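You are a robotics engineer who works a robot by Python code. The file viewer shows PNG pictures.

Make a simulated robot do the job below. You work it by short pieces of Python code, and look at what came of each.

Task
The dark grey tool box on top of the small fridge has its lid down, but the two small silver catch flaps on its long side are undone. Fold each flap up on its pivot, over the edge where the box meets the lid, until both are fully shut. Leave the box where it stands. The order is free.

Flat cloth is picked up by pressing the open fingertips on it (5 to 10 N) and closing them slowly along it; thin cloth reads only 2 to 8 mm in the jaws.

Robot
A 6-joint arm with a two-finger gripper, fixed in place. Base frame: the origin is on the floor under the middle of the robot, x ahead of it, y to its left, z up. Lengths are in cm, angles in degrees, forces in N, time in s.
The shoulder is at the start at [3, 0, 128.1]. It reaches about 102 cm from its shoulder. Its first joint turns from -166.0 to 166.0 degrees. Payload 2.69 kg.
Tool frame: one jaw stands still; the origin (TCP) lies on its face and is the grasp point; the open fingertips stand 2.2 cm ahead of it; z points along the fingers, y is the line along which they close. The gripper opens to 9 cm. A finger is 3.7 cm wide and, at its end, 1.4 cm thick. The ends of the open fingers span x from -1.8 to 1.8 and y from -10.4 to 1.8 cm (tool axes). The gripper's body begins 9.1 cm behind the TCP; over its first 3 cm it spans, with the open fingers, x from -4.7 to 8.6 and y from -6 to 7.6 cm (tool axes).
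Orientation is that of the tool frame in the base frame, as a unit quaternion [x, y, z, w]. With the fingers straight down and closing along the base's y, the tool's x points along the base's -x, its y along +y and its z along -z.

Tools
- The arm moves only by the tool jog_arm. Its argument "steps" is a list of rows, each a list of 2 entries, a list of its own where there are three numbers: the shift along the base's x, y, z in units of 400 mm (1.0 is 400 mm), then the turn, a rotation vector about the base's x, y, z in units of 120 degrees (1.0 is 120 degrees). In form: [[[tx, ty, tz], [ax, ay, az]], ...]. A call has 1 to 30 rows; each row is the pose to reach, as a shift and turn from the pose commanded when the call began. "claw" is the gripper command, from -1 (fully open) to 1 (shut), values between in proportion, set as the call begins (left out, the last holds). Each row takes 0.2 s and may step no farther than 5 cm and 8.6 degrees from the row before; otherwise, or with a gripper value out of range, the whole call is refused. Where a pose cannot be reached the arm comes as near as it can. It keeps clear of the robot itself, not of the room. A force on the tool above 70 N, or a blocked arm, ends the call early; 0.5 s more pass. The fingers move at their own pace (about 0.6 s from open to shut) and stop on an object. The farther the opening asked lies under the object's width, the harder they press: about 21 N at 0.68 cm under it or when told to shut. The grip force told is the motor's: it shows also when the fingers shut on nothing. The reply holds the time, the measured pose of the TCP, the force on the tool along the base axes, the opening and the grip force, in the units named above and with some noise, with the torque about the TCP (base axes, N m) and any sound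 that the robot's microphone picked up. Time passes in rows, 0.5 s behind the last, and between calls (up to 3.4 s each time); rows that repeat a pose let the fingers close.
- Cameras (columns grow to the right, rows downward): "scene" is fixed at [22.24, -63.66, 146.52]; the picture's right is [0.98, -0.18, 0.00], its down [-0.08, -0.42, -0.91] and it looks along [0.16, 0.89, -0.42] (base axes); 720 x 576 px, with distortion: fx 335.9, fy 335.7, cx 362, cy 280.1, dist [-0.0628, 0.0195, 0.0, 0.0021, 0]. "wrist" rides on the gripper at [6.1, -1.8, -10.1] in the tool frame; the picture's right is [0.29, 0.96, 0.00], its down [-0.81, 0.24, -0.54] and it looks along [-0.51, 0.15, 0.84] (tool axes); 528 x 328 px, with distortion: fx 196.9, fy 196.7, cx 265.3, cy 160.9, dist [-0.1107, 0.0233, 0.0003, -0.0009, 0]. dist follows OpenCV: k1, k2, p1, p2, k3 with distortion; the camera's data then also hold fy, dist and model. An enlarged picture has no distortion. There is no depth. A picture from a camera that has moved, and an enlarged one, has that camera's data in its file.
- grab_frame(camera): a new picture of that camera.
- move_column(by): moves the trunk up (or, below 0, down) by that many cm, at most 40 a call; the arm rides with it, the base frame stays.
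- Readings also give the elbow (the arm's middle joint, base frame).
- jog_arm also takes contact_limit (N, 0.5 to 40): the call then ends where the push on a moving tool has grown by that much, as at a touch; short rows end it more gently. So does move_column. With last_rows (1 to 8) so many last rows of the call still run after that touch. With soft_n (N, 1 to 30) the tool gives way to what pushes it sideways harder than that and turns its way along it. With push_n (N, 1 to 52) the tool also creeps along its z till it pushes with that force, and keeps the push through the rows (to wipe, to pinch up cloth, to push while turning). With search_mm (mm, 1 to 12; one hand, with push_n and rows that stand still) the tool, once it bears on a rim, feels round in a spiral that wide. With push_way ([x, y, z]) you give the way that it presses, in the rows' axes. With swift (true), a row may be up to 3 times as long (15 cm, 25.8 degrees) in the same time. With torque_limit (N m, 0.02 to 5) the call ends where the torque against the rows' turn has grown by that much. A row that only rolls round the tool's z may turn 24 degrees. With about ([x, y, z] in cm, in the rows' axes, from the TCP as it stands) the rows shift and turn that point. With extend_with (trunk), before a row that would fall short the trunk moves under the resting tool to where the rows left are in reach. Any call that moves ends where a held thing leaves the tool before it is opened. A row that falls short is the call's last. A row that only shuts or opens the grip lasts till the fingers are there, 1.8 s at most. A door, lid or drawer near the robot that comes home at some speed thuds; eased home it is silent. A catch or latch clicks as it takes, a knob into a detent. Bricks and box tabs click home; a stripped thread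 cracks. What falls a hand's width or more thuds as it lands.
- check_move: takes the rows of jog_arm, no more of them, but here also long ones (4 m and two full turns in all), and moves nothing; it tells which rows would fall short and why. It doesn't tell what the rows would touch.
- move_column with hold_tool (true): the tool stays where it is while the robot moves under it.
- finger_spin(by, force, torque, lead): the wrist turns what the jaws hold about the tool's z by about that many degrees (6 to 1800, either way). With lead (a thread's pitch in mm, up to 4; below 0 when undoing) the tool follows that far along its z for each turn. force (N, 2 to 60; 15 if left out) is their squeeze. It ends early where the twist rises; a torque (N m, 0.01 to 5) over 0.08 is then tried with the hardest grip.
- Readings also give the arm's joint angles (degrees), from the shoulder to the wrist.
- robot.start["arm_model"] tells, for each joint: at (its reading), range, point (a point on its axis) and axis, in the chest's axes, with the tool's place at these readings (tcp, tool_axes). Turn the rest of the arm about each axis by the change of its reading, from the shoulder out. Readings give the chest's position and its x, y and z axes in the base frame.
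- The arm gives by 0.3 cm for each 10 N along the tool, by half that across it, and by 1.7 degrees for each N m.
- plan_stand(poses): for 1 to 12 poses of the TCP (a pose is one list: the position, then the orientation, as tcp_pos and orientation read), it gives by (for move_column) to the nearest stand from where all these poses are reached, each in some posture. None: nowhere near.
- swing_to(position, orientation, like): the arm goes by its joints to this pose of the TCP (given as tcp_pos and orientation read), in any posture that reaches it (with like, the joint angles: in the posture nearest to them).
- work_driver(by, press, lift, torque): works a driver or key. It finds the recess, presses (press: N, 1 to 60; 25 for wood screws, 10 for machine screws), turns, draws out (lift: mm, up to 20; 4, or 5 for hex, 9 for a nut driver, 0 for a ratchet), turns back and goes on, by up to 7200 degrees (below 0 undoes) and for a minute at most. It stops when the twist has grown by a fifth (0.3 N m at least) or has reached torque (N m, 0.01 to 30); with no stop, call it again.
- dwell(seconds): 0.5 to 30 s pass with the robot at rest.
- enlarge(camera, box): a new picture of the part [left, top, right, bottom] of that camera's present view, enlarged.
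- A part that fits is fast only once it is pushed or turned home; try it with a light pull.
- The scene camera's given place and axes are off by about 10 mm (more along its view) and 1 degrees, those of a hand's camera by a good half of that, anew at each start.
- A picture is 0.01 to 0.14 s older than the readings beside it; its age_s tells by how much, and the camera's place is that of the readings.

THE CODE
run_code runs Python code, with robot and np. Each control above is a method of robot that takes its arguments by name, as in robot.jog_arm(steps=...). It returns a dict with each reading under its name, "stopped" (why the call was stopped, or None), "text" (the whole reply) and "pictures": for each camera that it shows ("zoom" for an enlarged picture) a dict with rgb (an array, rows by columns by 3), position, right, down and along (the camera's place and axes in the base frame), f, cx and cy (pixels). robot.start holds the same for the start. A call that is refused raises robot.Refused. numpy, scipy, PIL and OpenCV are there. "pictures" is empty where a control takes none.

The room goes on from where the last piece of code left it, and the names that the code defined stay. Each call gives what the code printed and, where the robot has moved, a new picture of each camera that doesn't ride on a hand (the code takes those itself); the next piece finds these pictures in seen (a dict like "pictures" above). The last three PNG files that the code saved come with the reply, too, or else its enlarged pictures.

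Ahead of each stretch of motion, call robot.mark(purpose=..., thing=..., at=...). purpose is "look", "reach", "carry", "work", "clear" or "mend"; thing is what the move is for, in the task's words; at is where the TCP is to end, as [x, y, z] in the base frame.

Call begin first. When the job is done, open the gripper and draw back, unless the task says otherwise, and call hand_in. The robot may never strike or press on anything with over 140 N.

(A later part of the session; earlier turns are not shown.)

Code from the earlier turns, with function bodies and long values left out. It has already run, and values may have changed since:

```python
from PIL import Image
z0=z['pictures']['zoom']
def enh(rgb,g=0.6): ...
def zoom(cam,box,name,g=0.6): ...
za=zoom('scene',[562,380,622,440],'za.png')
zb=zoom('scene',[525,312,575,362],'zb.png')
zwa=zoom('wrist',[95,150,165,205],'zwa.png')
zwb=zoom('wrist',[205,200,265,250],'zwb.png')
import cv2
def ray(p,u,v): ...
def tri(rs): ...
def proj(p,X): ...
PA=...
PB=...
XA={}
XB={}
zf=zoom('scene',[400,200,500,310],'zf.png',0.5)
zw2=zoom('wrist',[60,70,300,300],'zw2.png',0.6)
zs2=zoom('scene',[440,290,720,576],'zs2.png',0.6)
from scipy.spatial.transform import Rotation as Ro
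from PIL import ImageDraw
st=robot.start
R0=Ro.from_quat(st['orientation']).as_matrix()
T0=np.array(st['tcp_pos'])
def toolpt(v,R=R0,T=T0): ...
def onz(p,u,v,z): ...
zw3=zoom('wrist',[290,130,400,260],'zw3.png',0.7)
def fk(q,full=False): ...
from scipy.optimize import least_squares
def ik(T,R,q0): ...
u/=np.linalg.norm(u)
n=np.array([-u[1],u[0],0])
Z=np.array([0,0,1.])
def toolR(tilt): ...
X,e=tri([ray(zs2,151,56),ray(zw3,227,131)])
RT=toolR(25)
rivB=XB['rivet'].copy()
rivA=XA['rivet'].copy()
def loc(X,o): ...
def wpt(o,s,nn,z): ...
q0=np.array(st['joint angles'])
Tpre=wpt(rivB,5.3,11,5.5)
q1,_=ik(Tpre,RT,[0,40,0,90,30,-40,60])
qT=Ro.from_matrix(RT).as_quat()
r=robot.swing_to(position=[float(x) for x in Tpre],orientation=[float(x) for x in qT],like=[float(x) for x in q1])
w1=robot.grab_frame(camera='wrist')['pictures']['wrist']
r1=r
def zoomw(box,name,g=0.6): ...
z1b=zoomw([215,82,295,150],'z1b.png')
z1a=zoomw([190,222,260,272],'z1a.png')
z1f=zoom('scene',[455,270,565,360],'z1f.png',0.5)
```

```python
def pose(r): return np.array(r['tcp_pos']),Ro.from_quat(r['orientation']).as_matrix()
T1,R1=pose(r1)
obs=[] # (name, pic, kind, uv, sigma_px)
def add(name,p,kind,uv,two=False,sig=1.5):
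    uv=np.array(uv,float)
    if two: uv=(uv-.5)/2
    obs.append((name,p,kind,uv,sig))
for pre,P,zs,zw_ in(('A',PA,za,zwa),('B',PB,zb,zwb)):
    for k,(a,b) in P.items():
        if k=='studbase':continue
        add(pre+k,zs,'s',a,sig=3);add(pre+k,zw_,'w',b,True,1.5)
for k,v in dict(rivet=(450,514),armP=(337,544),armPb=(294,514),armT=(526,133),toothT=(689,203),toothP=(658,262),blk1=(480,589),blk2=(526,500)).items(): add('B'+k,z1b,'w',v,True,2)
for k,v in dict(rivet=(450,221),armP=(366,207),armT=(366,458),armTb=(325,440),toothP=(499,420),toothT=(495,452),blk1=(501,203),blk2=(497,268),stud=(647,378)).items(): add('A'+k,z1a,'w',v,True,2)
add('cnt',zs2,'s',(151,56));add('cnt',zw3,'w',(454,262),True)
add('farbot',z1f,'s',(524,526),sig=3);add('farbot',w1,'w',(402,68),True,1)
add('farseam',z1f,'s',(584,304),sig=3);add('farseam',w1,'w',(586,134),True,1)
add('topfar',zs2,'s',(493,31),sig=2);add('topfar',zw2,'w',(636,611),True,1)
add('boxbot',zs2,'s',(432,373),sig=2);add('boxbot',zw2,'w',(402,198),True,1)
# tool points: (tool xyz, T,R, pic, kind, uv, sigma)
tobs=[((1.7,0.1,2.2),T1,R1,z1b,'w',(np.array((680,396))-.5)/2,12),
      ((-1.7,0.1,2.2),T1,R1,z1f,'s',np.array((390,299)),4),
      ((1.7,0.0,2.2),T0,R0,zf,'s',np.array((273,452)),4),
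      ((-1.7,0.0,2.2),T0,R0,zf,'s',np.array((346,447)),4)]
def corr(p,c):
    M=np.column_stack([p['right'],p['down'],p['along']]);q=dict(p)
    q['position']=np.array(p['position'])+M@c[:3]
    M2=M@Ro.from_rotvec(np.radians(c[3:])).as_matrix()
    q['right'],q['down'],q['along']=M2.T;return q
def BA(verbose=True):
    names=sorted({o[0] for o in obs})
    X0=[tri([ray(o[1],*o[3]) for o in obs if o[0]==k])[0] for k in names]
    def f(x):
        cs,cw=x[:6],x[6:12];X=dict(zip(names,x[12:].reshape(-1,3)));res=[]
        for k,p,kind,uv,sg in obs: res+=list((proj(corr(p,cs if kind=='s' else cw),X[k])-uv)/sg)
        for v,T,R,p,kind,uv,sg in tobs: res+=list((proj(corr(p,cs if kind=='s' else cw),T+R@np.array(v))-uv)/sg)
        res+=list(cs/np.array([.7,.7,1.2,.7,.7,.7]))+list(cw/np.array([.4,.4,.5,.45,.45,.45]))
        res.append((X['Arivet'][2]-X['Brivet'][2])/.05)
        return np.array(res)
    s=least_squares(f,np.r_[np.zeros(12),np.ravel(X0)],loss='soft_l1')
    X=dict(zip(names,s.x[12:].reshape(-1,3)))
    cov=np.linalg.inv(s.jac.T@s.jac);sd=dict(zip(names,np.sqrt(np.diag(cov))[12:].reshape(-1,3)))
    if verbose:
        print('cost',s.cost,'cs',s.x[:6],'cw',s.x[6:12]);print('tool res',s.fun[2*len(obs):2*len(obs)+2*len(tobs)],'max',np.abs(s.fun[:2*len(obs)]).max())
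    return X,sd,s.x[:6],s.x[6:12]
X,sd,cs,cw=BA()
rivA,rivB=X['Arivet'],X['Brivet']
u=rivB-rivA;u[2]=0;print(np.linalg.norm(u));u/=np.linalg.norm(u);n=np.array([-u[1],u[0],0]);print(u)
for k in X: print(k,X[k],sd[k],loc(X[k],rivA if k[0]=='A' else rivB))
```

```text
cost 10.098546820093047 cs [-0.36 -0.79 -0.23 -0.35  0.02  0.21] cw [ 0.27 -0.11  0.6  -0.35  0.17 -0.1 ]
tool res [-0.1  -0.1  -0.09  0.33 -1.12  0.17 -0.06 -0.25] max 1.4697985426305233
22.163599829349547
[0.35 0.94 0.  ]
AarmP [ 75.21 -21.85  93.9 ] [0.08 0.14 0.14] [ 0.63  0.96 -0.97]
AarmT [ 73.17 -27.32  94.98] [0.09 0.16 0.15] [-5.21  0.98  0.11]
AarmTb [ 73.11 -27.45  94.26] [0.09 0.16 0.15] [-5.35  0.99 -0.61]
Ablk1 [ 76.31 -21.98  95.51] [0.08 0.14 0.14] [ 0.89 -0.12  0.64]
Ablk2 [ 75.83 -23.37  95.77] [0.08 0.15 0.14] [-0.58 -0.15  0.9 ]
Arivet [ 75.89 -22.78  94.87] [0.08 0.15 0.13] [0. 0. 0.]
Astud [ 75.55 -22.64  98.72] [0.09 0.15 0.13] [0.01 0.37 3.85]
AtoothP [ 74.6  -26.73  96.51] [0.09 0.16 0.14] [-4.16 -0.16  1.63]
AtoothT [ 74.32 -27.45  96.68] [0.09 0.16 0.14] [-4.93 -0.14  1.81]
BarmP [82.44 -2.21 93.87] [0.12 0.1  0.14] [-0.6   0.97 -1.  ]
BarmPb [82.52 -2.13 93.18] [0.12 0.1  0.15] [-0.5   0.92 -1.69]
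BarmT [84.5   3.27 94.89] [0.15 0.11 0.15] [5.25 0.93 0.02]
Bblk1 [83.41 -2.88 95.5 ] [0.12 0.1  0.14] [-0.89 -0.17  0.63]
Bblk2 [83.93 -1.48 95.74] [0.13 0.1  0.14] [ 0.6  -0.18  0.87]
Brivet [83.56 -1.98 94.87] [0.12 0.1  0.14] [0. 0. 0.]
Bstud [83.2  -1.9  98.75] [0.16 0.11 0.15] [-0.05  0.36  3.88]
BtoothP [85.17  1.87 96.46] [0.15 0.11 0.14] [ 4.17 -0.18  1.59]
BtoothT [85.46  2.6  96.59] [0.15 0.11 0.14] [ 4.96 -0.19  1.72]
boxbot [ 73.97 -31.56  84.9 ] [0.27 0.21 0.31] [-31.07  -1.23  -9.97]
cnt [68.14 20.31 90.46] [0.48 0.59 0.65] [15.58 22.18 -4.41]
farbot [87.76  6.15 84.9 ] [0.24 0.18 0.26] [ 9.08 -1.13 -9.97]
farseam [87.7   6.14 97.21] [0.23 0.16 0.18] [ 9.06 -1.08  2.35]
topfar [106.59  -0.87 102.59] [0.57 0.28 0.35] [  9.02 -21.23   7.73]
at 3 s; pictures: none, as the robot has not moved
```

```python
RT=toolR(25)
cmdT=Tpre.copy();cmdR=Ro.from_quat(qT).as_matrix()
def rows_for(poses,T=None,R=None):
    T=cmdT if T is None else T;R=cmdR if R is None else R
    return [[[float(x) for x in (P-T)/40],[float(x) for x in np.degrees(Ro.from_matrix(Q@R.T).as_rotvec())/120]] for P,Q in poses]
def go(poses,**kw):
    global cmdT,cmdR,last
    r=robot.jog_arm(steps=rows_for(poses),**kw);last=r
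    if r['stopped'] is None: cmdT,cmdR=poses[-1][0].copy(),poses[-1][1].copy()
    else: cmdT,cmdR=pose(r)
    print(r['text']);F=np.array(r['contact_force'])
    print('F(s,n,z)',np.array([F@u,F@n,F[2]]),'locB',loc(r['tcp_pos'],rivB),'locA',loc(r['tcp_pos'],rivA))
    return r
def bez(P,ts):
    P=[np.array(p,float) for p in P];out=[]
    for t in ts:
        Q=P
        while len(Q)>1: Q=[a+(b-a)*t for a,b in zip(Q[:-1],Q[1:])]
        out.append(Q[0])
    return out
ts=np.linspace(0,1,12)[1:];ts=ts**2*(3-2*ts)
pts=bez([loc(cmdT,rivB),(5.5,7.5,-1.0),(5.6,4.6,-2.3)],ts)
poses=[(wpt(rivB,*p),RT) for p in pts]
print(np.array([p[0] for p in poses]))
print(robot.check_move(steps=rows_for(poses))['text'])
r2=go(poses,claw=1)
w2=robot.grab_frame(camera='wrist')['pictures']['wrist']
Image.fromarray(enh(w2['rgb'])).resize((1056,656),Image.LANCZOS).save('w2.png')
z2f=zoom('scene',[490,300,570,370],'z2f.png',0.5)
```

```text
[[ 74.86   6.21 100.51]
 [ 75.33   6.15  99.66]
 [ 76.02   6.05  98.47]
 [ 76.85   5.92  97.16]
 [ 77.74   5.75  95.87]
 [ 78.62   5.57  94.75]
 [ 79.44   5.37  93.86]
 [ 80.14   5.18  93.23]
 [ 80.69   5.02  92.84]
 [ 81.05   4.91  92.63]
 [ 81.18   4.86  92.57]]
every row is in reach
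time: 5.8
tcp_pos: [81.08, 4.89, 92.53]
orientation: [0.693, 0.482, 0.305, 0.441]
contact_force: [-0.3, 0.2, 1.2]
moment: [0.02, -0.03, -0.01]
grip_width: 0.01
grasp_force: 15.0
joint angles: [-12.1, 73.9, 0.0, 82.1, 42.8, -45.9, 72.3]
elbow: [42.09, 8.35, 135.65]
joints allow a turn about the tool's z of: [100.0, -240.0]
trunk travel left (down, up): [-35.0, 19.0]
chest position: [0.53, -0.02, 128.12]
chest axes: [[1.0, 0.0, -0.0041], [0.0, 1.0, -0.0007], [0.0041, 0.0007, 1.0]]
F(s,n,z) [0.08 0.35 1.2 ] locB [ 5.59  4.71 -2.34] locA [27.75  4.71 -2.34]
z2f.png (579, 720, 3) 2699.8 -1011.6 -161.2
at 6 s; pictures: scene, w2.png, z2f.png
```

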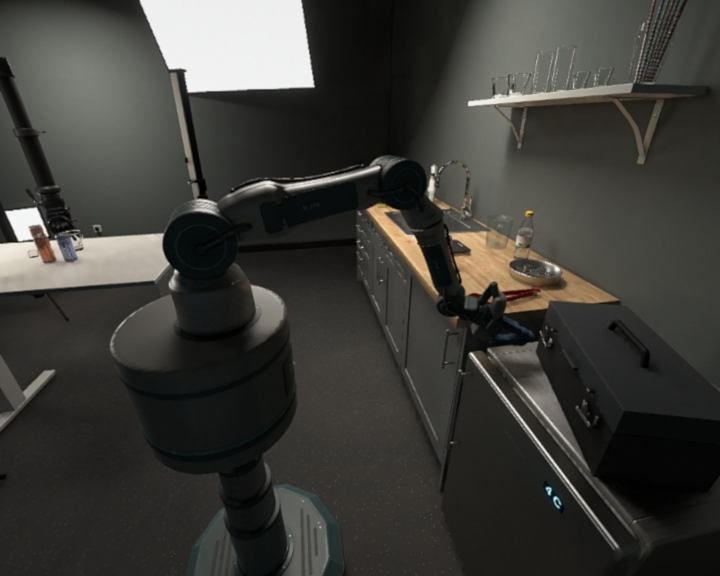

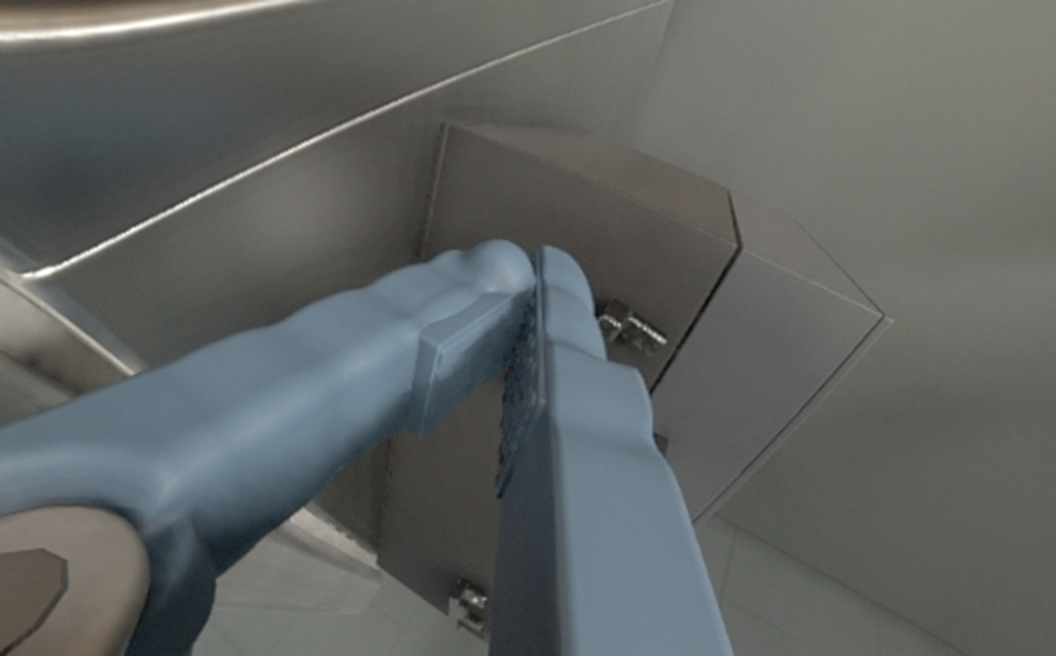

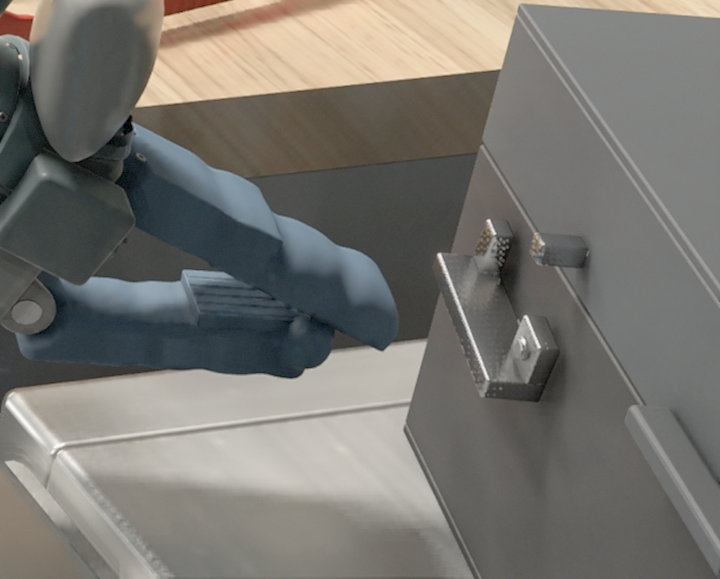

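```python
T2,R2=pose(r2)
print('tip',proj(corr(z2f,cs),T2+R2@[-1.7,.1,2.2]),'obs (383,350)')
for k in ['farseam','farbot','BtoothT','BarmT']: print(k,proj(corr(w2,cw),X[k])*2)
# finger profile in tool frame on plane x=+0.5 / -1.7
def onplane(p,uv,T,R,x):
    o,d=ray(p,*uv);o=R.T@(o-T);d=R.T@d;return o+d*(x-o[0])/d[0]
for uv in [(383,350),(396,335),(397,310),(385,278),(365,255),(340,246),(310,226),(275,212),(333,335),(295,377)]:
    print(uv,onplane(corr(z2f,cs),uv,T2,R2,-1.7),onplane(corr(z2f,cs),uv,T2,R2,1.3))
def arc_pose(riv,sg,th,roll,ac,nn=1.65):
    # sg=+1: flap points along +u ; contact corner of the finger on the flap's underside
    t=np.radians(th)
    C=np.array([ac*np.cos(t)+1.58*np.sin(t),ac*np.sin(t)-1.58*np.cos(t)])
    ro=np.radians(roll);rr=0.5
    c=np.array([-(1.85-rr),1.5-rr]) # centre of the rounded corner from the TCP (outward, up)
    c=np.array([c[0]*np.cos(ro)-c[1]*np.sin(ro),c[0]*np.sin(ro)+c[1]*np.cos(ro)])
    P=C+rr*np.array([np.sin(t),-np.cos(t)])-c
    ax=np.cross(sg*u,Z)
    return wpt(riv,sg*P[0],nn,P[1]),Ro.from_rotvec(ax*ro).as_matrix()@RT
for th in (0,10,30,50,70,80,90):
    P,Q=arc_pose(rivB,1,th,max(0,th-10)/80*10,3.7+0.6*th/90);print(th,loc(P,rivB))
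```

```text
tip [376.21 349.57] obs (383,350)
farseam [736.76 241.09]
farbot [448.2  120.48]
BtoothT [664.83 335.66]
BarmT [621.6  320.83]
(383, 350) [-1.7   0.19  2.39] [ 1.3  -1.1   4.35]
(396, 335) [-1.7   0.91  2.37] [ 1.3  -0.36  4.32]
(397, 310) [-1.7   1.74  1.78] [1.3  0.51 3.71]
(385, 278) [-1.7   2.59  0.68] [1.3  1.38 2.58]
(365, 255) [-1.7  3.  -0.4] [1.3  1.81 1.46]
(340, 246) [-1.7   2.88 -1.28] [1.3  1.69 0.54]
(310, 226) [-1.7   3.04 -2.55] [ 1.3   1.85 -0.77]
(275, 212) [-1.7   2.92 -3.81] [ 1.3   1.72 -2.08]
(333, 335) [-1.7  -0.15  0.68] [ 1.3  -1.45  2.57]
(295, 377) [-1.7  -2.21  0.69] [ 1.3  -3.59  2.58]
0 [ 5.05  1.65 -3.08]
10 [ 5.42  1.65 -2.39]
30 [ 5.81  1.65 -0.79]
50 [5.62 1.65 0.87]
70 [4.85 1.65 2.39]
80 [4.27 1.65 3.02]
90 [3.58 1.65 3.55]
at 6 s; pictures: none, as the robot has not moved
```

```python
NN=1.75
def arcp(riv,sg,th): return arc_pose(riv,sg,th,max(0,th-10)/80*10,3.7+0.6*th/90,NN)
robot.mark(purpose='work',thing='far catch flap of the tool box',at=[float(x) for x in arcp(rivB,1,90)[0]])
poses=[(wpt(rivB,*p),RT) for p in [(5.52,4.15,-2.52),(5.43,3.65,-2.72),(5.35,3.15,-2.87),(5.28,2.65,-2.97),(5.24,2.2,-2.98),(5.26,1.87,-2.8)]]
poses+=[arcp(rivB,1,th) for th in (10,16,22,28,34,40,46,52,58,64,69,74,78,81)]
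r3=go(poses,contact_limit=8)
w3=robot.grab_frame(camera='wrist')['pictures']['wrist']
Image.fromarray(enh(w3['rgb'])).resize((1056,656),Image.LANCZOS).save('w3.png')
z3f=zoom('scene',[515,300,575,360],'z3f.png',0.5)
```

```text
time: 10.2
tcp_pos: [83.3, 2.67, 97.9]
orientation: [0.714, 0.447, 0.358, 0.402]
contact_force: [-0.9, 1.0, -0.6]
moment: [0.03, -0.01, 0.01]
grip_width: 0.01
grasp_force: 15.2
joint angles: [-8.2, 68.1, 0.0, 84.6, 34.5, -41.4, 83.2]
elbow: [41.53, 6.14, 139.52]
joints allow a turn about the tool's z of: [90.0, -250.0]
trunk travel left (down, up): [-35.0, 19.0]
chest position: [0.53, -0.02, 128.12]
chest axes: [[1.0, 0.0, -0.0041], [0.0, 1.0, -0.0007], [0.0041, 0.0007, 1.0]]
F(s,n,z) [ 0.63  1.19 -0.6 ] locB [4.27 1.85 3.03] locA [26.44  1.85  3.03]
z3f.png (579, 720, 3) 3149.7 -1384.8 -188.9
at 10 s; pictures: scene, w3.png, z3f.png
```

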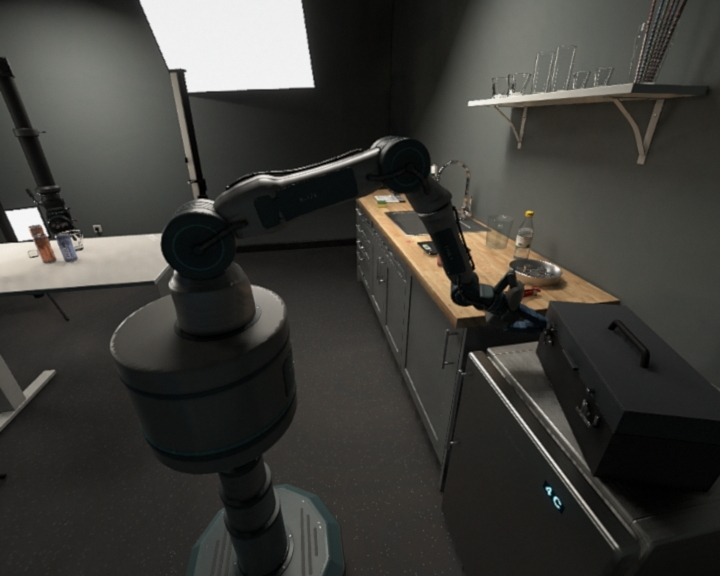

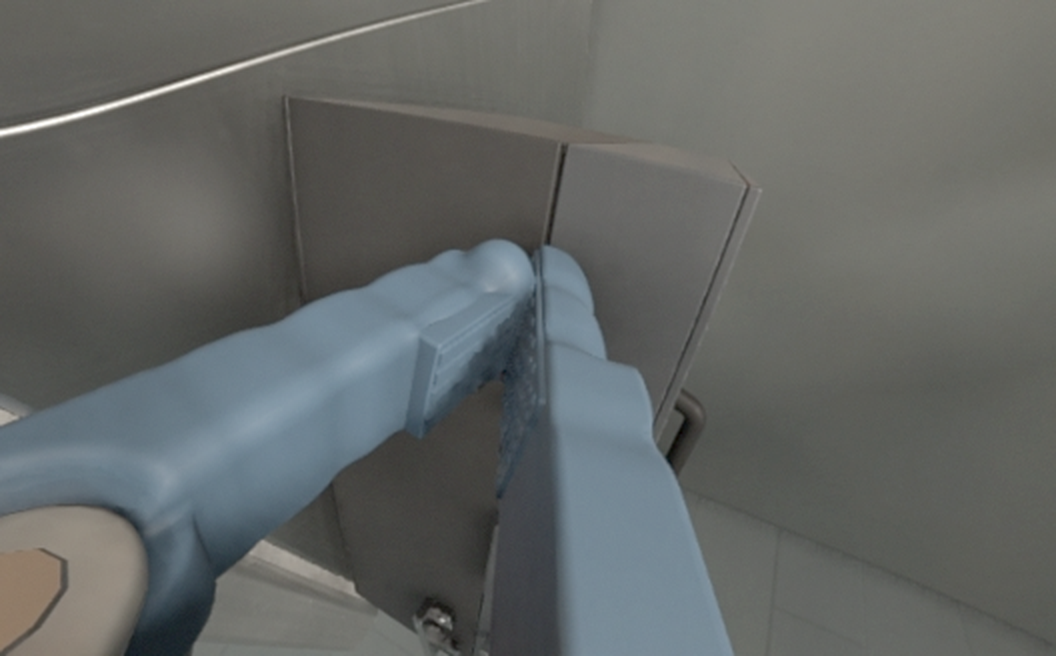

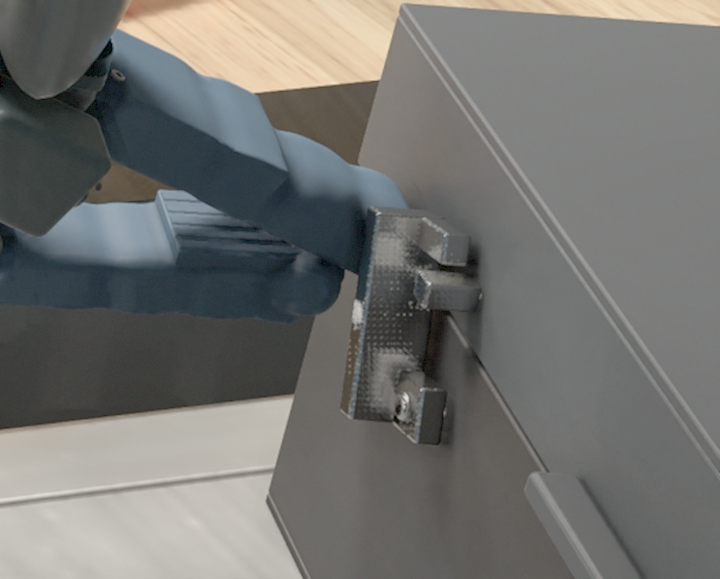

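```python
def onwall(p,c,uv,riv,nn):
    o,d=ray(corr(p,c),*uv);return loc(o+d*((nn-(o-riv)@n)/(d@n)),riv)
a=onwall(z3f,cs,(381,211),rivB,.95);b=onwall(z3f,cs,(353,418),rivB,.95)
print(a,b,np.degrees(np.arctan2(a[2]-b[2],a[0]-b[0])))
P0=loc(cmdT,rivB);Q=arcp(rivB,1,81)[1]
poses=[(wpt(rivB,P0[0]-d,NN,P0[2]+min(d,0.8)*0.4),Q) for d in (0.25,0.48,0.68,0.84,0.97,1.08,1.18,1.28,1.38,1.48,1.58,1.68)]
r4=go(poses,contact_limit=4)
z4f=zoom('scene',[515,300,575,360],'z4f.png',0.5)
```

```text
[2.22 0.95 4.83] [ 0.47  0.95 -0.9 ] 73.09281562796407
time: 12.4
tcp_pos: [83.04, 1.54, 98.2]
orientation: [0.714, 0.448, 0.359, 0.402]
contact_force: [0.7, 1.6, -0.1]
moment: [0.0, -0.01, 0.03]
grip_width: 0.01
grasp_force: 15.2
joint angles: [-7.3, 67.2, 0.0, 86.0, 33.0, -41.5, 84.1]
elbow: [42.03, 5.0, 140.16]
joints allow a turn about the tool's z of: [90.0, -250.0]
trunk travel left (down, up): [-35.0, 19.0]
chest position: [0.54, -0.01, 128.12]
chest axes: [[1.0, -0.0001, -0.0042], [0.0001, 1.0, -0.0008], [0.0042, 0.0008, 1.0]]
stopped in row 9: the force on the tool changed by as much as was asked; the commanded pose now lies on the row's line, as far along as the tool got
F(s,n,z) [ 1.74 -0.1  -0.1 ] locB [3.12 1.71 3.33] locA [25.29  1.71  3.33]
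z4f.png (579, 720, 3) 3149.7 -1384.8 -188.9
at 12 s; pictures: scene, z4f.png
```

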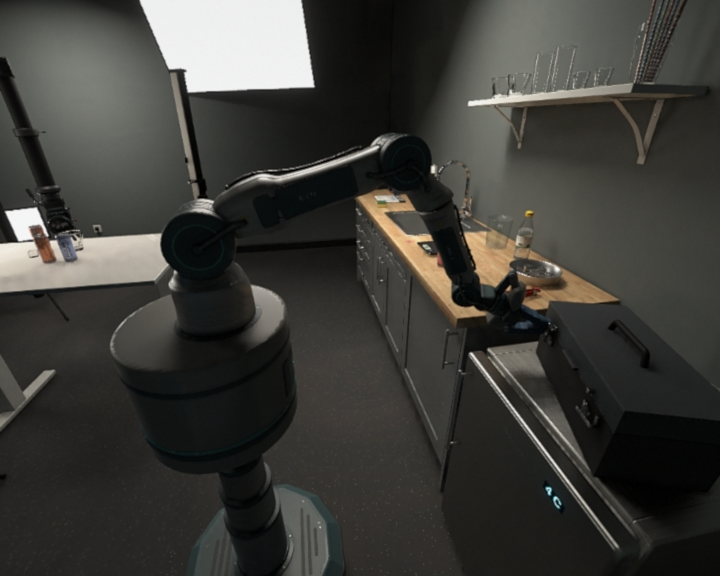

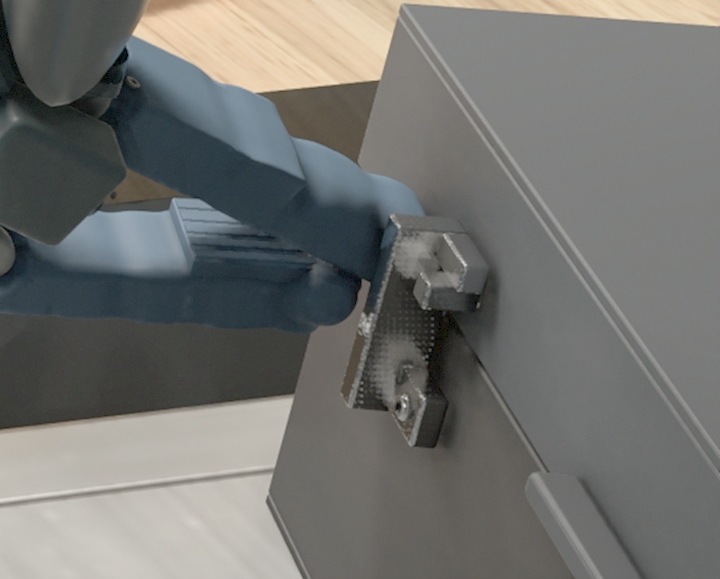

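```python
z4g=zoom('scene',[537,315,567,352],'z4g.png',0.5)
a=onwall(z4f,cs,(401,230),rivB,.95);b=onwall(z4f,cs,(352,407),rivB,.95)
print(a,b,np.degrees(np.arctan2(a[2]-b[2],a[0]-b[0])))
im=Image.fromarray(enh(z4g['rgb'],.5));d=ImageDraw.Draw(im)
def flap_pts(riv,sg,th):
    t=np.radians(th);out=[]
    for a_,b_,n_ in [(-.77,-.88,.95),(5.17,-.88,.95),(5.17,-1.58,.95),(-.77,-1.58,.95),(5.17,.85,-.17),(4.38,.85,-.17),(.77,.77,-.17),(-.77,.77,-.17)]:
        out.append(wpt(riv,sg*(a_*np.cos(t)-b_*np.sin(t)),n_,a_*np.sin(t)+b_*np.cos(t)))
    return out
for th,col in((90,'lime'),(85,'red')):
    for P in flap_pts(rivB,1,th):
        x,y=proj(corr(z4g,cs),P);d.ellipse([x-2,y-2,x+2,y+2],fill=col)
im.save('z4o.png')
```

```text
z4g.png (579, 720, 3) 4955.5 -2490.5 -514.4
[0.78 0.95 5.13] [ 0.71  0.95 -0.69] 89.31019305918107
at 12 s; pictures: z4g.png, z4o.png
```

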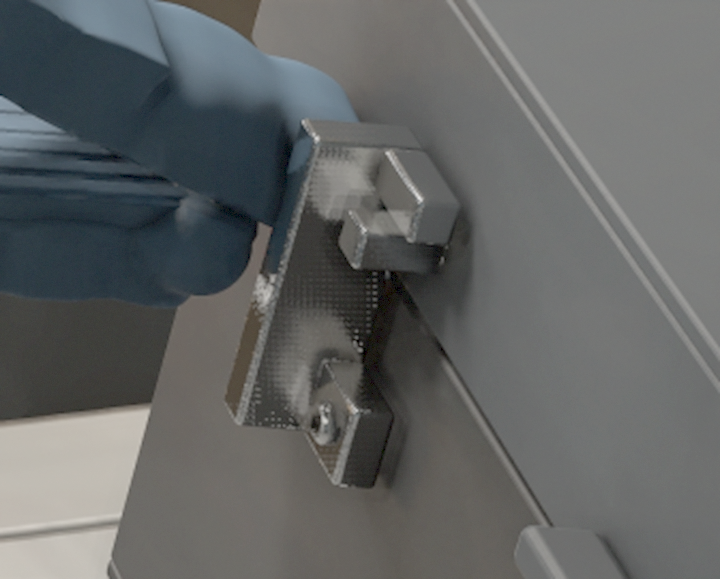

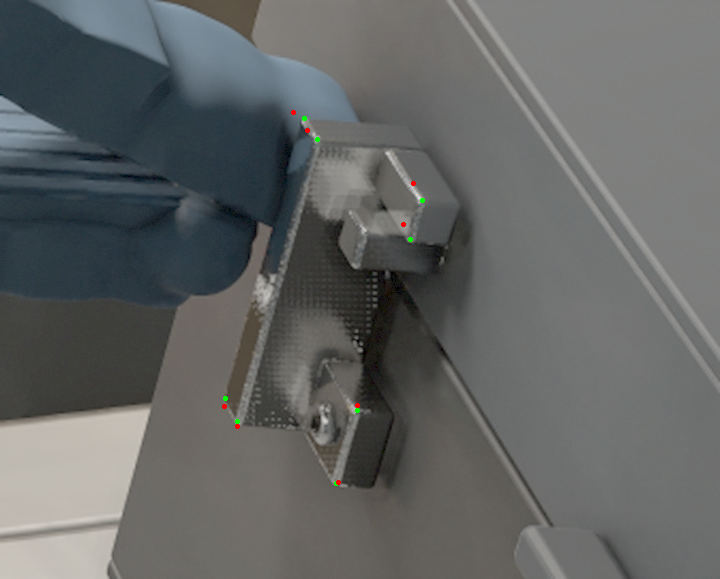

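```python
from scipy.spatial.transform import Slerp
L=(rivB-rivA)@u
p0=loc(cmdT,rivB);p1=np.array([-L-5.6,4.6,-2.3])
ctrl=[p0,(4.4,5.5,3.8),(5.0,8.5,3.5),(-12,7.0,0.5),(-L-6,7.0,-1.2),p1]
ts=np.linspace(0,1,17)[1:];ts=0.35*ts+0.65*ts**2*(3-2*ts)
pts=bez(ctrl,ts)
sl=Slerp([0,1],Ro.from_matrix([cmdR,RT]))
poses=[(wpt(rivB,*p),sl(min(1,t)).as_matrix()) for p,t in zip(pts,ts)]
print(np.array(pts),np.linalg.norm(np.diff(np.array([p0]+pts),axis=0),axis=1))
chk=robot.check_move(steps=rows_for(poses))['text'];print(chk)
assert 'every row' in chk
robot.mark(purpose='reach',thing='near catch flap of the tool box',at=[float(x) for x in poses[-1][0]])
r5=go(poses)
w5=robot.grab_frame(camera='wrist')['pictures']['wrist']
Image.fromarray(enh(w5['rgb'])).resize((1056,656),Image.LANCZOS).save('w5.png')
z5f=zoom('scene',[535,375,625,455],'z5f.png',0.5)
z5g=zoom('scene',[537,315,567,352],'z5g.png',0.5)
```

```text
[[  3.3    2.25   3.39]
 [  3.49   3.01   3.45]
 [  3.53   3.9    3.47]
 [  3.16   4.82   3.4 ]
 [  2.11   5.65   3.2 ]
 [  0.15   6.32   2.85]
 [ -2.82   6.77   2.33]
 [ -6.67   6.99   1.69]
 [-11.1    7.01   0.97]
 [-15.66   6.86   0.25]
 [-19.86   6.58  -0.43]
 [-23.29   6.22  -1.03]
 [-25.72   5.79  -1.51]
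 [-27.11   5.35  -1.87]
 [-27.68   4.93  -2.13]
 [-27.76   4.6   -2.3 ]] [0.58 0.79 0.89 0.99 1.36 2.11 3.04 3.91 4.49 4.62 4.26 3.5  2.51 1.51 0.75 0.38]
every row is in reach
time: 16.6
tcp_pos: [69.4, -26.34, 92.61]
orientation: [0.691, 0.481, 0.311, 0.441]
contact_force: [0.0, -0.4, 0.1]
moment: [0.03, 0.02, -0.01]
grip_width: 0.01
grasp_force: 15.7
joint angles: [22.3, 68.8, 0.0, 101.3, -2.4, -55.6, 90.9]
elbow: [39.05, -14.61, 139.06]
joints allow a turn about the tool's z of: [80.0, -260.0]
trunk travel left (down, up): [-35.0, 19.0]
chest position: [0.52, -0.22, 128.02]
chest axes: [[1.0, 0.0, -0.0036], [0.0, 1.0, 0.0012], [0.0036, -0.0012, 1.0]]
F(s,n,z) [-0.38 -0.14  0.1 ] locB [-27.75   4.86  -2.26] locA [-5.59  4.86 -2.26]
z5f.png (579, 720, 3) 2275.5 -1160.1 -654.8
z5g.png (579, 720, 3) 4955.5 -2490.5 -514.4
at 17 s; pictures: scene, w5.png, z5f.png, z5g.png
```

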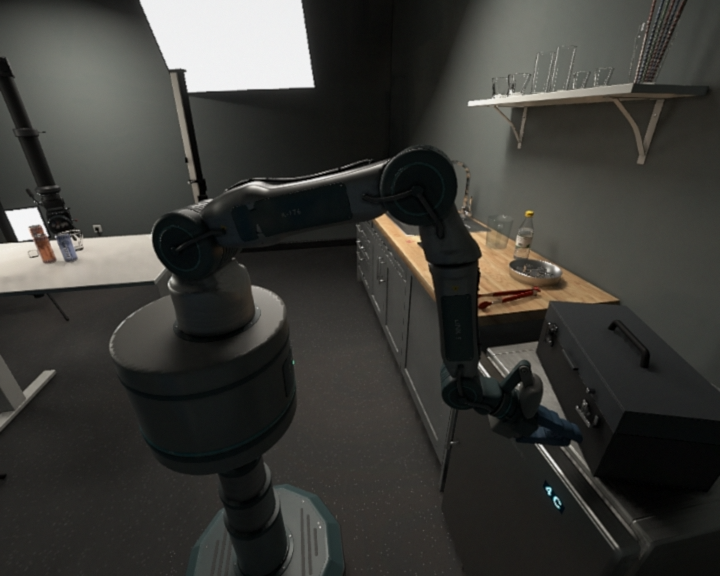

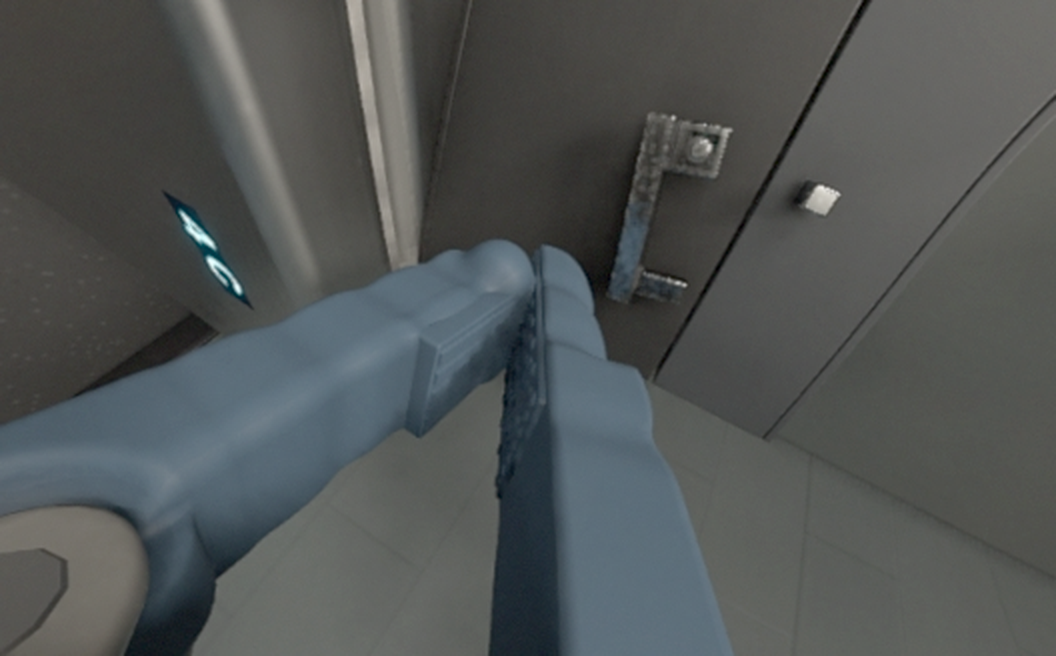

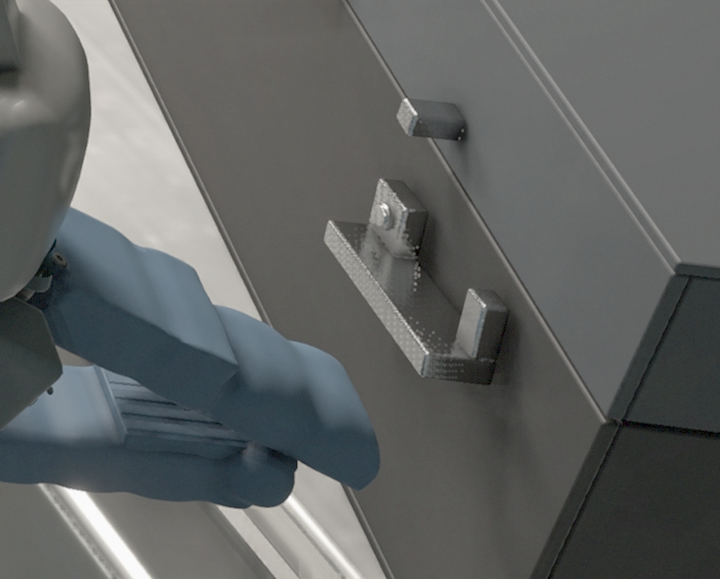

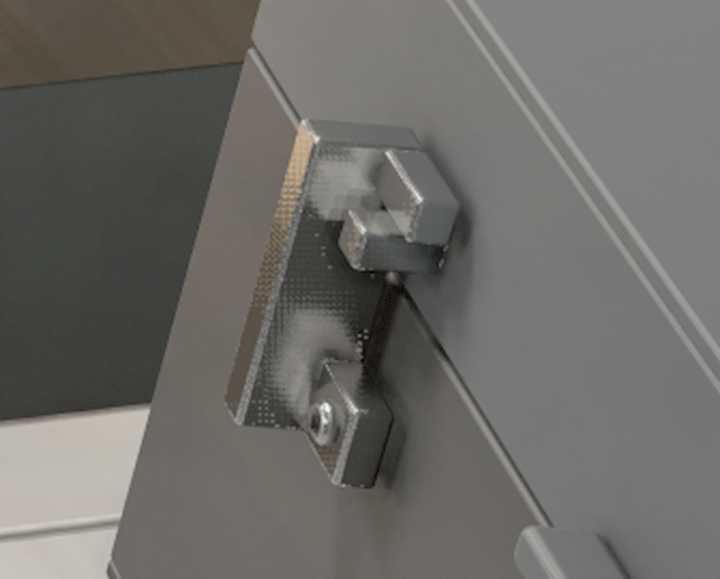

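```python
T5,R5=pose(r5)
print('tip',proj(corr(z5f,cs),T5+R5@[-1.7,.1,2.2]),'obs (360,489)')
for k,o in [('Arivet',(701,149)),('Astud',(822,200)),('AarmTb',(607,297)),('AtoothT',(681,303))]: print(k,proj(corr(w5,cw),X[k])*2,o)
print(onwall(w5,cw,(350,74),rivA,0))
```

```text
tip [354.28 487.46] obs (360,489)
Arivet [690.08 151.14] (701, 149)
Astud [811.73 201.47] (822, 200)
AarmTb [602.33 296.01] (607, 297)
AtoothT [673.92 304.69] (681, 303)
[0.19 0.   0.24]
at 17 s; pictures: none, as the robot has not moved
```

```python
rA=wpt(rivA,0.12,0,0.12)
poses=[(wpt(rA,-p[0],p[1],p[2]),RT) for p in [(5.58,4.15,-2.6),(5.46,3.65,-2.8),(5.36,3.15,-2.93),(5.28,2.65,-3.0),(5.24,2.2,-2.98),(5.26,1.87,-2.8)]]
poses+=[arcp(rA,-1,th) for th in (10,16,22,28,34,40,46,52,58,64,70,76,81)]
P0=loc(poses[-1][0],rA);Q=poses[-1][1]
poses+=[(wpt(rA,P0[0]+d,NN,P0[2]+min(d,0.8)*0.4),Q) for d in (0.33,0.6,0.82,0.98,1.1,1.2,1.3,1.4,1.5,1.6,1.7)]
print(len(poses))
robot.mark(purpose='work',thing='near catch flap of the tool box',at=[float(x) for x in poses[-6][0]])
r6=go(poses,contact_limit=4.5)
w6=robot.grab_frame(camera='wrist')['pictures']['wrist']
Image.fromarray(enh(w6['rgb'])).resize((1056,656),Image.LANCZOS).save('w6.png')
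z6f=zoom('scene',[555,370,625,440],'z6f.png',0.5)
print(proj(corr(w6,cw),rA))
```

```text
30
time: 22.7
tcp_pos: [73.3, -24.8, 98.51]
orientation: [0.666, 0.515, 0.254, 0.476]
contact_force: [-1.4, -2.1, 0.0]
moment: [0.0, 0.02, -0.04]
grip_width: 0.01
grasp_force: 15.9
joint angles: [17.5, 62.5, 0.0, 100.4, 8.2, -48.7, 77.8]
elbow: [39.54, -11.48, 143.4]
joints allow a turn about the tool's z of: [90.0, -250.0]
trunk travel left (down, up): [-35.0, 19.0]
chest position: [0.53, -0.22, 128.02]
chest axes: [[1.0, 0.0001, -0.0036], [-0.0001, 1.0, 0.0013], [0.0036, -0.0013, 1.0]]
stopped in row 27: the force on the tool changed by as much as was asked; the commanded pose now lies on the row's line, as far along as the tool got
F(s,n,z) [-2.45  0.59  0.  ] locB [-24.96   1.73   3.64] locA [-2.8   1.73  3.64]
z6f.png (579, 720, 3) 2614.3 -1466.1 -715.0
[246.23  79.21]
at 23 s; pictures: scene, w6.png, z6f.png
```

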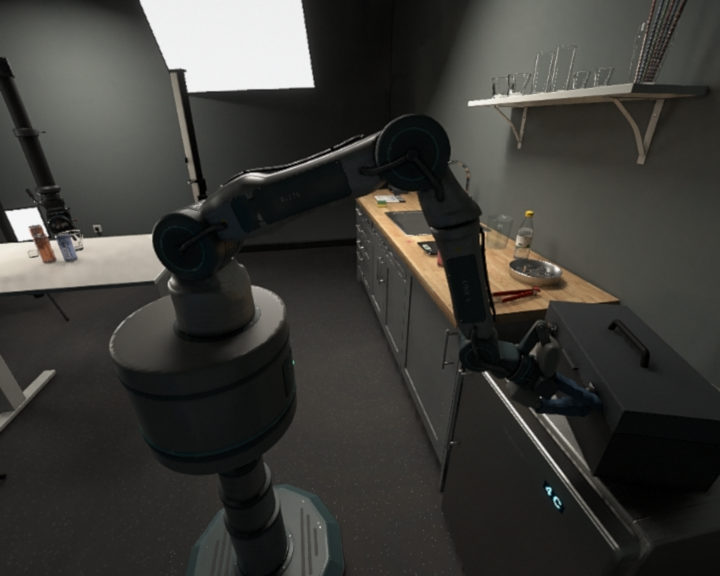

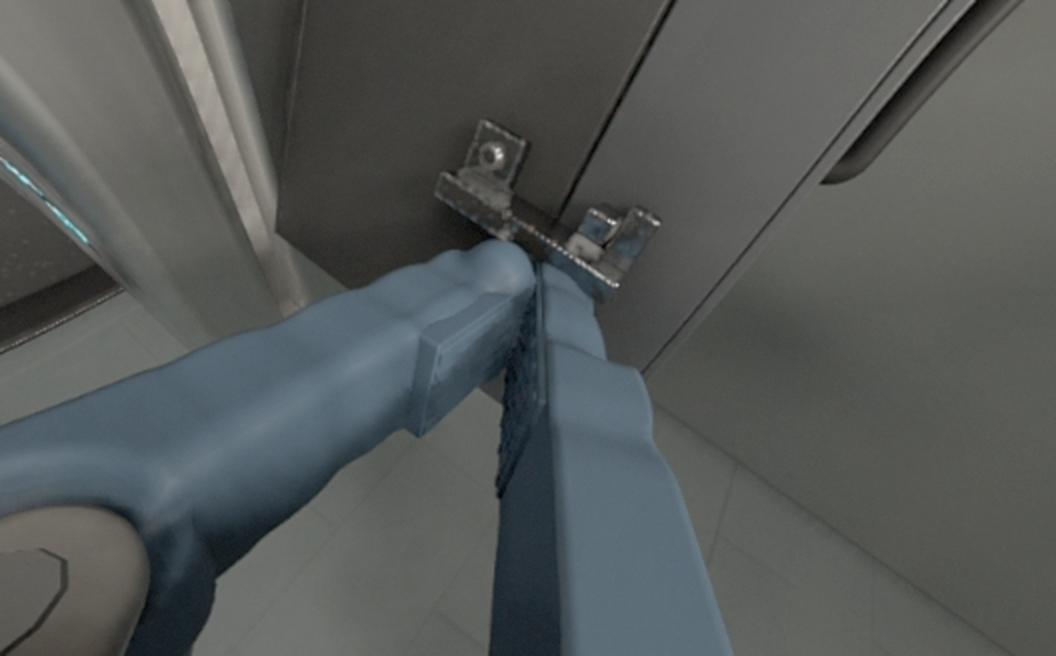

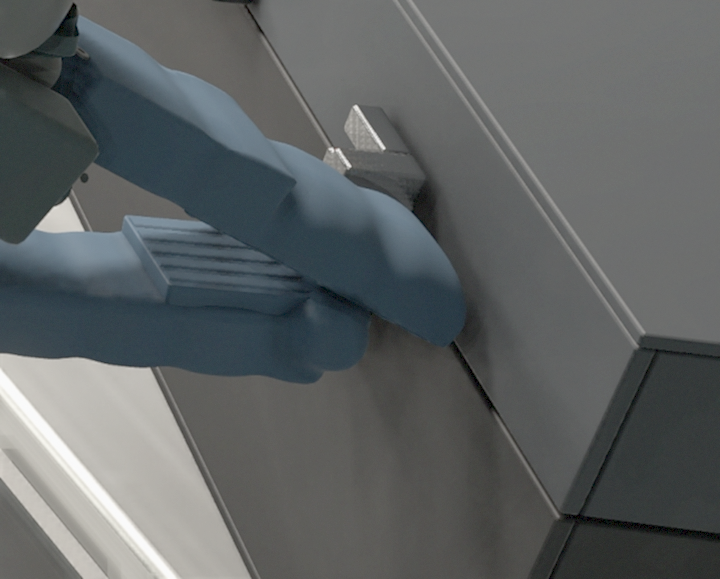

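```python
z6w=zoomw([205,50,345,160],'z6w.png')
im=Image.fromarray(enh(z6f['rgb'],.5));d=ImageDraw.Draw(im)
for th,col in((90,'lime'),(85,'red')):
    for P in flap_pts(rivA,-1,th):
        x,y=proj(corr(z6f,cs),P);d.ellipse([x-2,y-2,x+2,y+2],fill=col)
im.save('z6o.png')
```

```text
z6w.png 555.0 233.9 330.7
at 23 s; pictures: z6w.png, z6o.png
```

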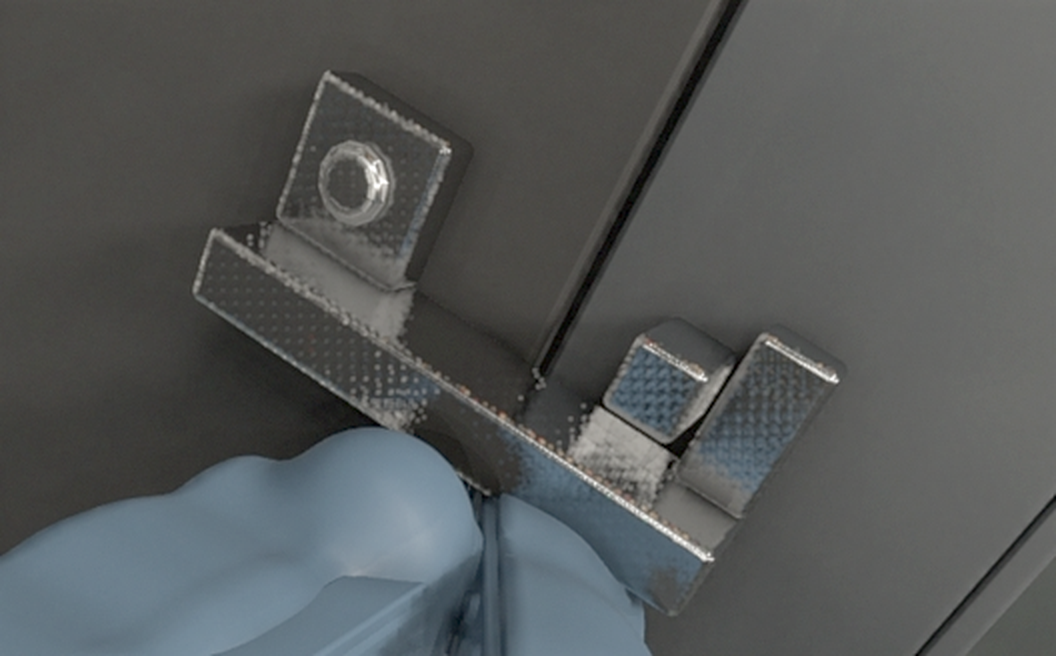

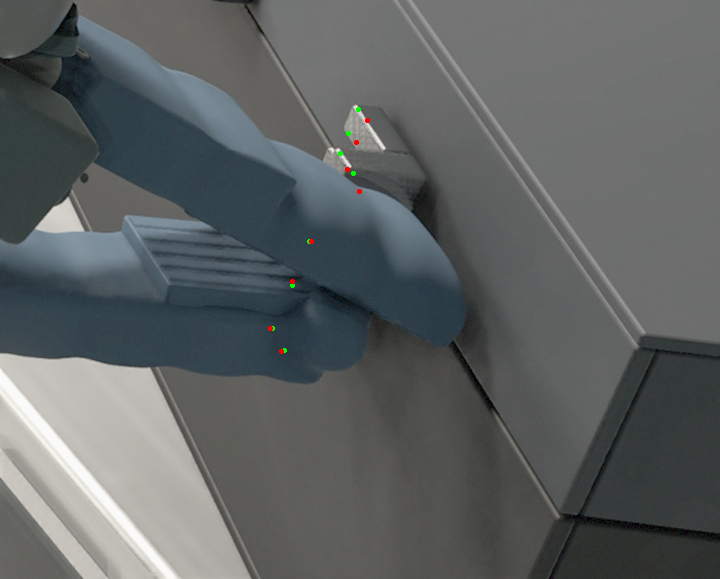

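```python
p0=loc(cmdT,rivA)
ts=np.linspace(0,1,9)[1:];ts=0.35*ts+0.65*ts**2*(3-2*ts)
pts=bez([p0,(-4.0,5.0,4.8),(-4.0,14,11)],ts)
poses=[(wpt(rivA,*p),cmdR.copy()) for p in pts]
chk=robot.check_move(steps=rows_for(poses))['text'];print(chk)
assert 'every row' in chk
robot.mark(purpose='clear',thing='tool box',at=[float(x) for x in poses[-1][0]])
r7=go(poses,claw=-1)
w7=robot.grab_frame(camera='wrist')['pictures']['wrist']
Image.fromarray(enh(w7['rgb'])).resize((1056,656),Image.LANCZOS).save('w7.png')
z7=zoom('scene',[500,280,720,500],'z7.png',0.6)
z7a=zoom('scene',[555,370,625,440],'z7a.png',0.5)
```

```text
every row is in reach
time: 24.7
tcp_pos: [61.33, -21.89, 105.99]
orientation: [0.667, 0.515, 0.255, 0.474]
contact_force: [-0.1, -0.2, -0.7]
moment: [0.03, 0.01, 0.03]
grip_width: 9.01
grasp_force: 0.0
joint angles: [18.6, 46.9, 0.0, 126.8, 5.9, -58.9, 79.8]
elbow: [33.85, -10.51, 153.13]
joints allow a turn about the tool's z of: [90.0, -250.0]
trunk travel left (down, up): [-35.0, 19.0]
chest position: [0.38, -0.12, 128.1]
chest axes: [[1.0, 0.0, -0.003], [0.0, 1.0, 0.0009], [0.003, -0.0009, 1.0]]
F(s,n,z) [-0.22  0.02 -0.7 ] locB [-26.37  13.97  11.12] locA [-4.21 13.97 11.12]
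z7.png (579, 720, 3) 842.8 -259.7 0.1
z7a.png (579, 720, 3) 2614.3 -1466.1 -715.0
at 25 s; pictures: scene, w7.png, z7.png, z7a.png
```

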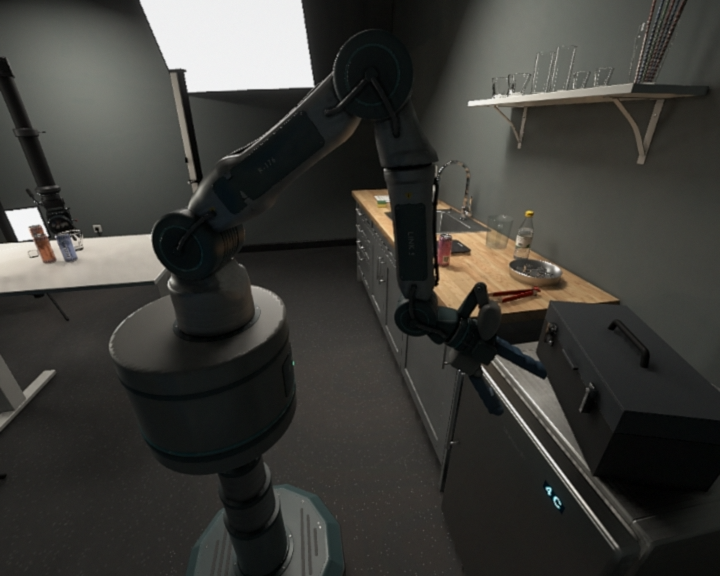

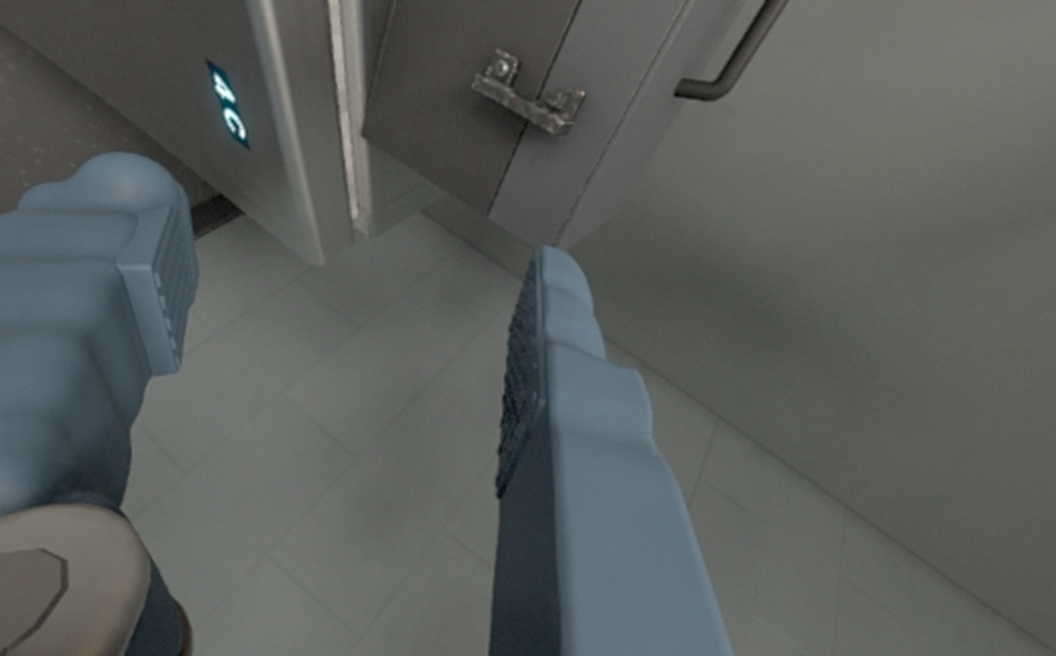

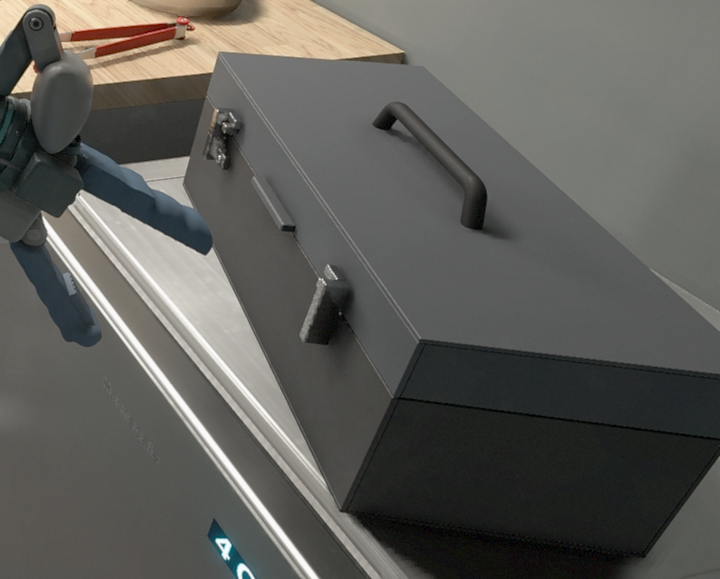

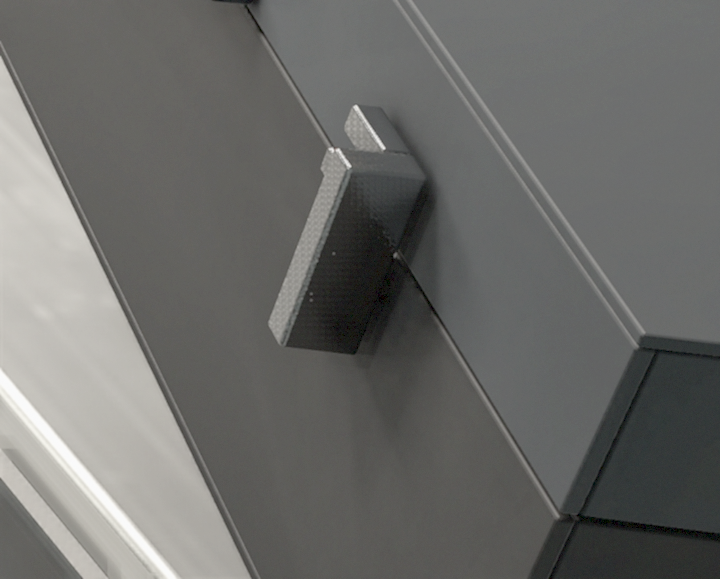

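```python
z7b=zoom('scene',[537,315,567,352],'z7b.png',0.5)
a=onwall(z7a,cs,(351,168),rivA,.95);b=onwall(z7a,cs,(282,346),rivA,.95)
print('A',a,b,np.degrees(np.arctan2(a[2]-b[2],-(a[0]-b[0]))))
a=onwall(z7b,cs,(317,140),rivB,.95);b=onwall(z7b,cs,(238,423),rivB,.95)
print('B',a,b,np.degrees(np.arctan2(a[2]-b[2],(a[0]-b[0]))))
g=lambda p:cv2.cvtColor(p['rgb'],cv2.COLOR_RGB2GRAY).astype(np.float32)
print('box shift px',cv2.phaseCorrelate(g(z0)[80:420,360:640],g(z7)[80:420,360:640]))
```

```text
z7b.png (579, 720, 3) 4955.5 -2490.5 -514.4
A [-1.43  0.95  5.21] [-1.44  0.95 -0.77] 90.08939495363937
B [0.9  0.95 5.14] [ 0.86  0.95 -0.8 ] 89.57671451027285
box shift px ((-0.2695029960106581, -0.34312218849220244), 0.9812236381165775)
at 25 s; pictures: z7b.png
```

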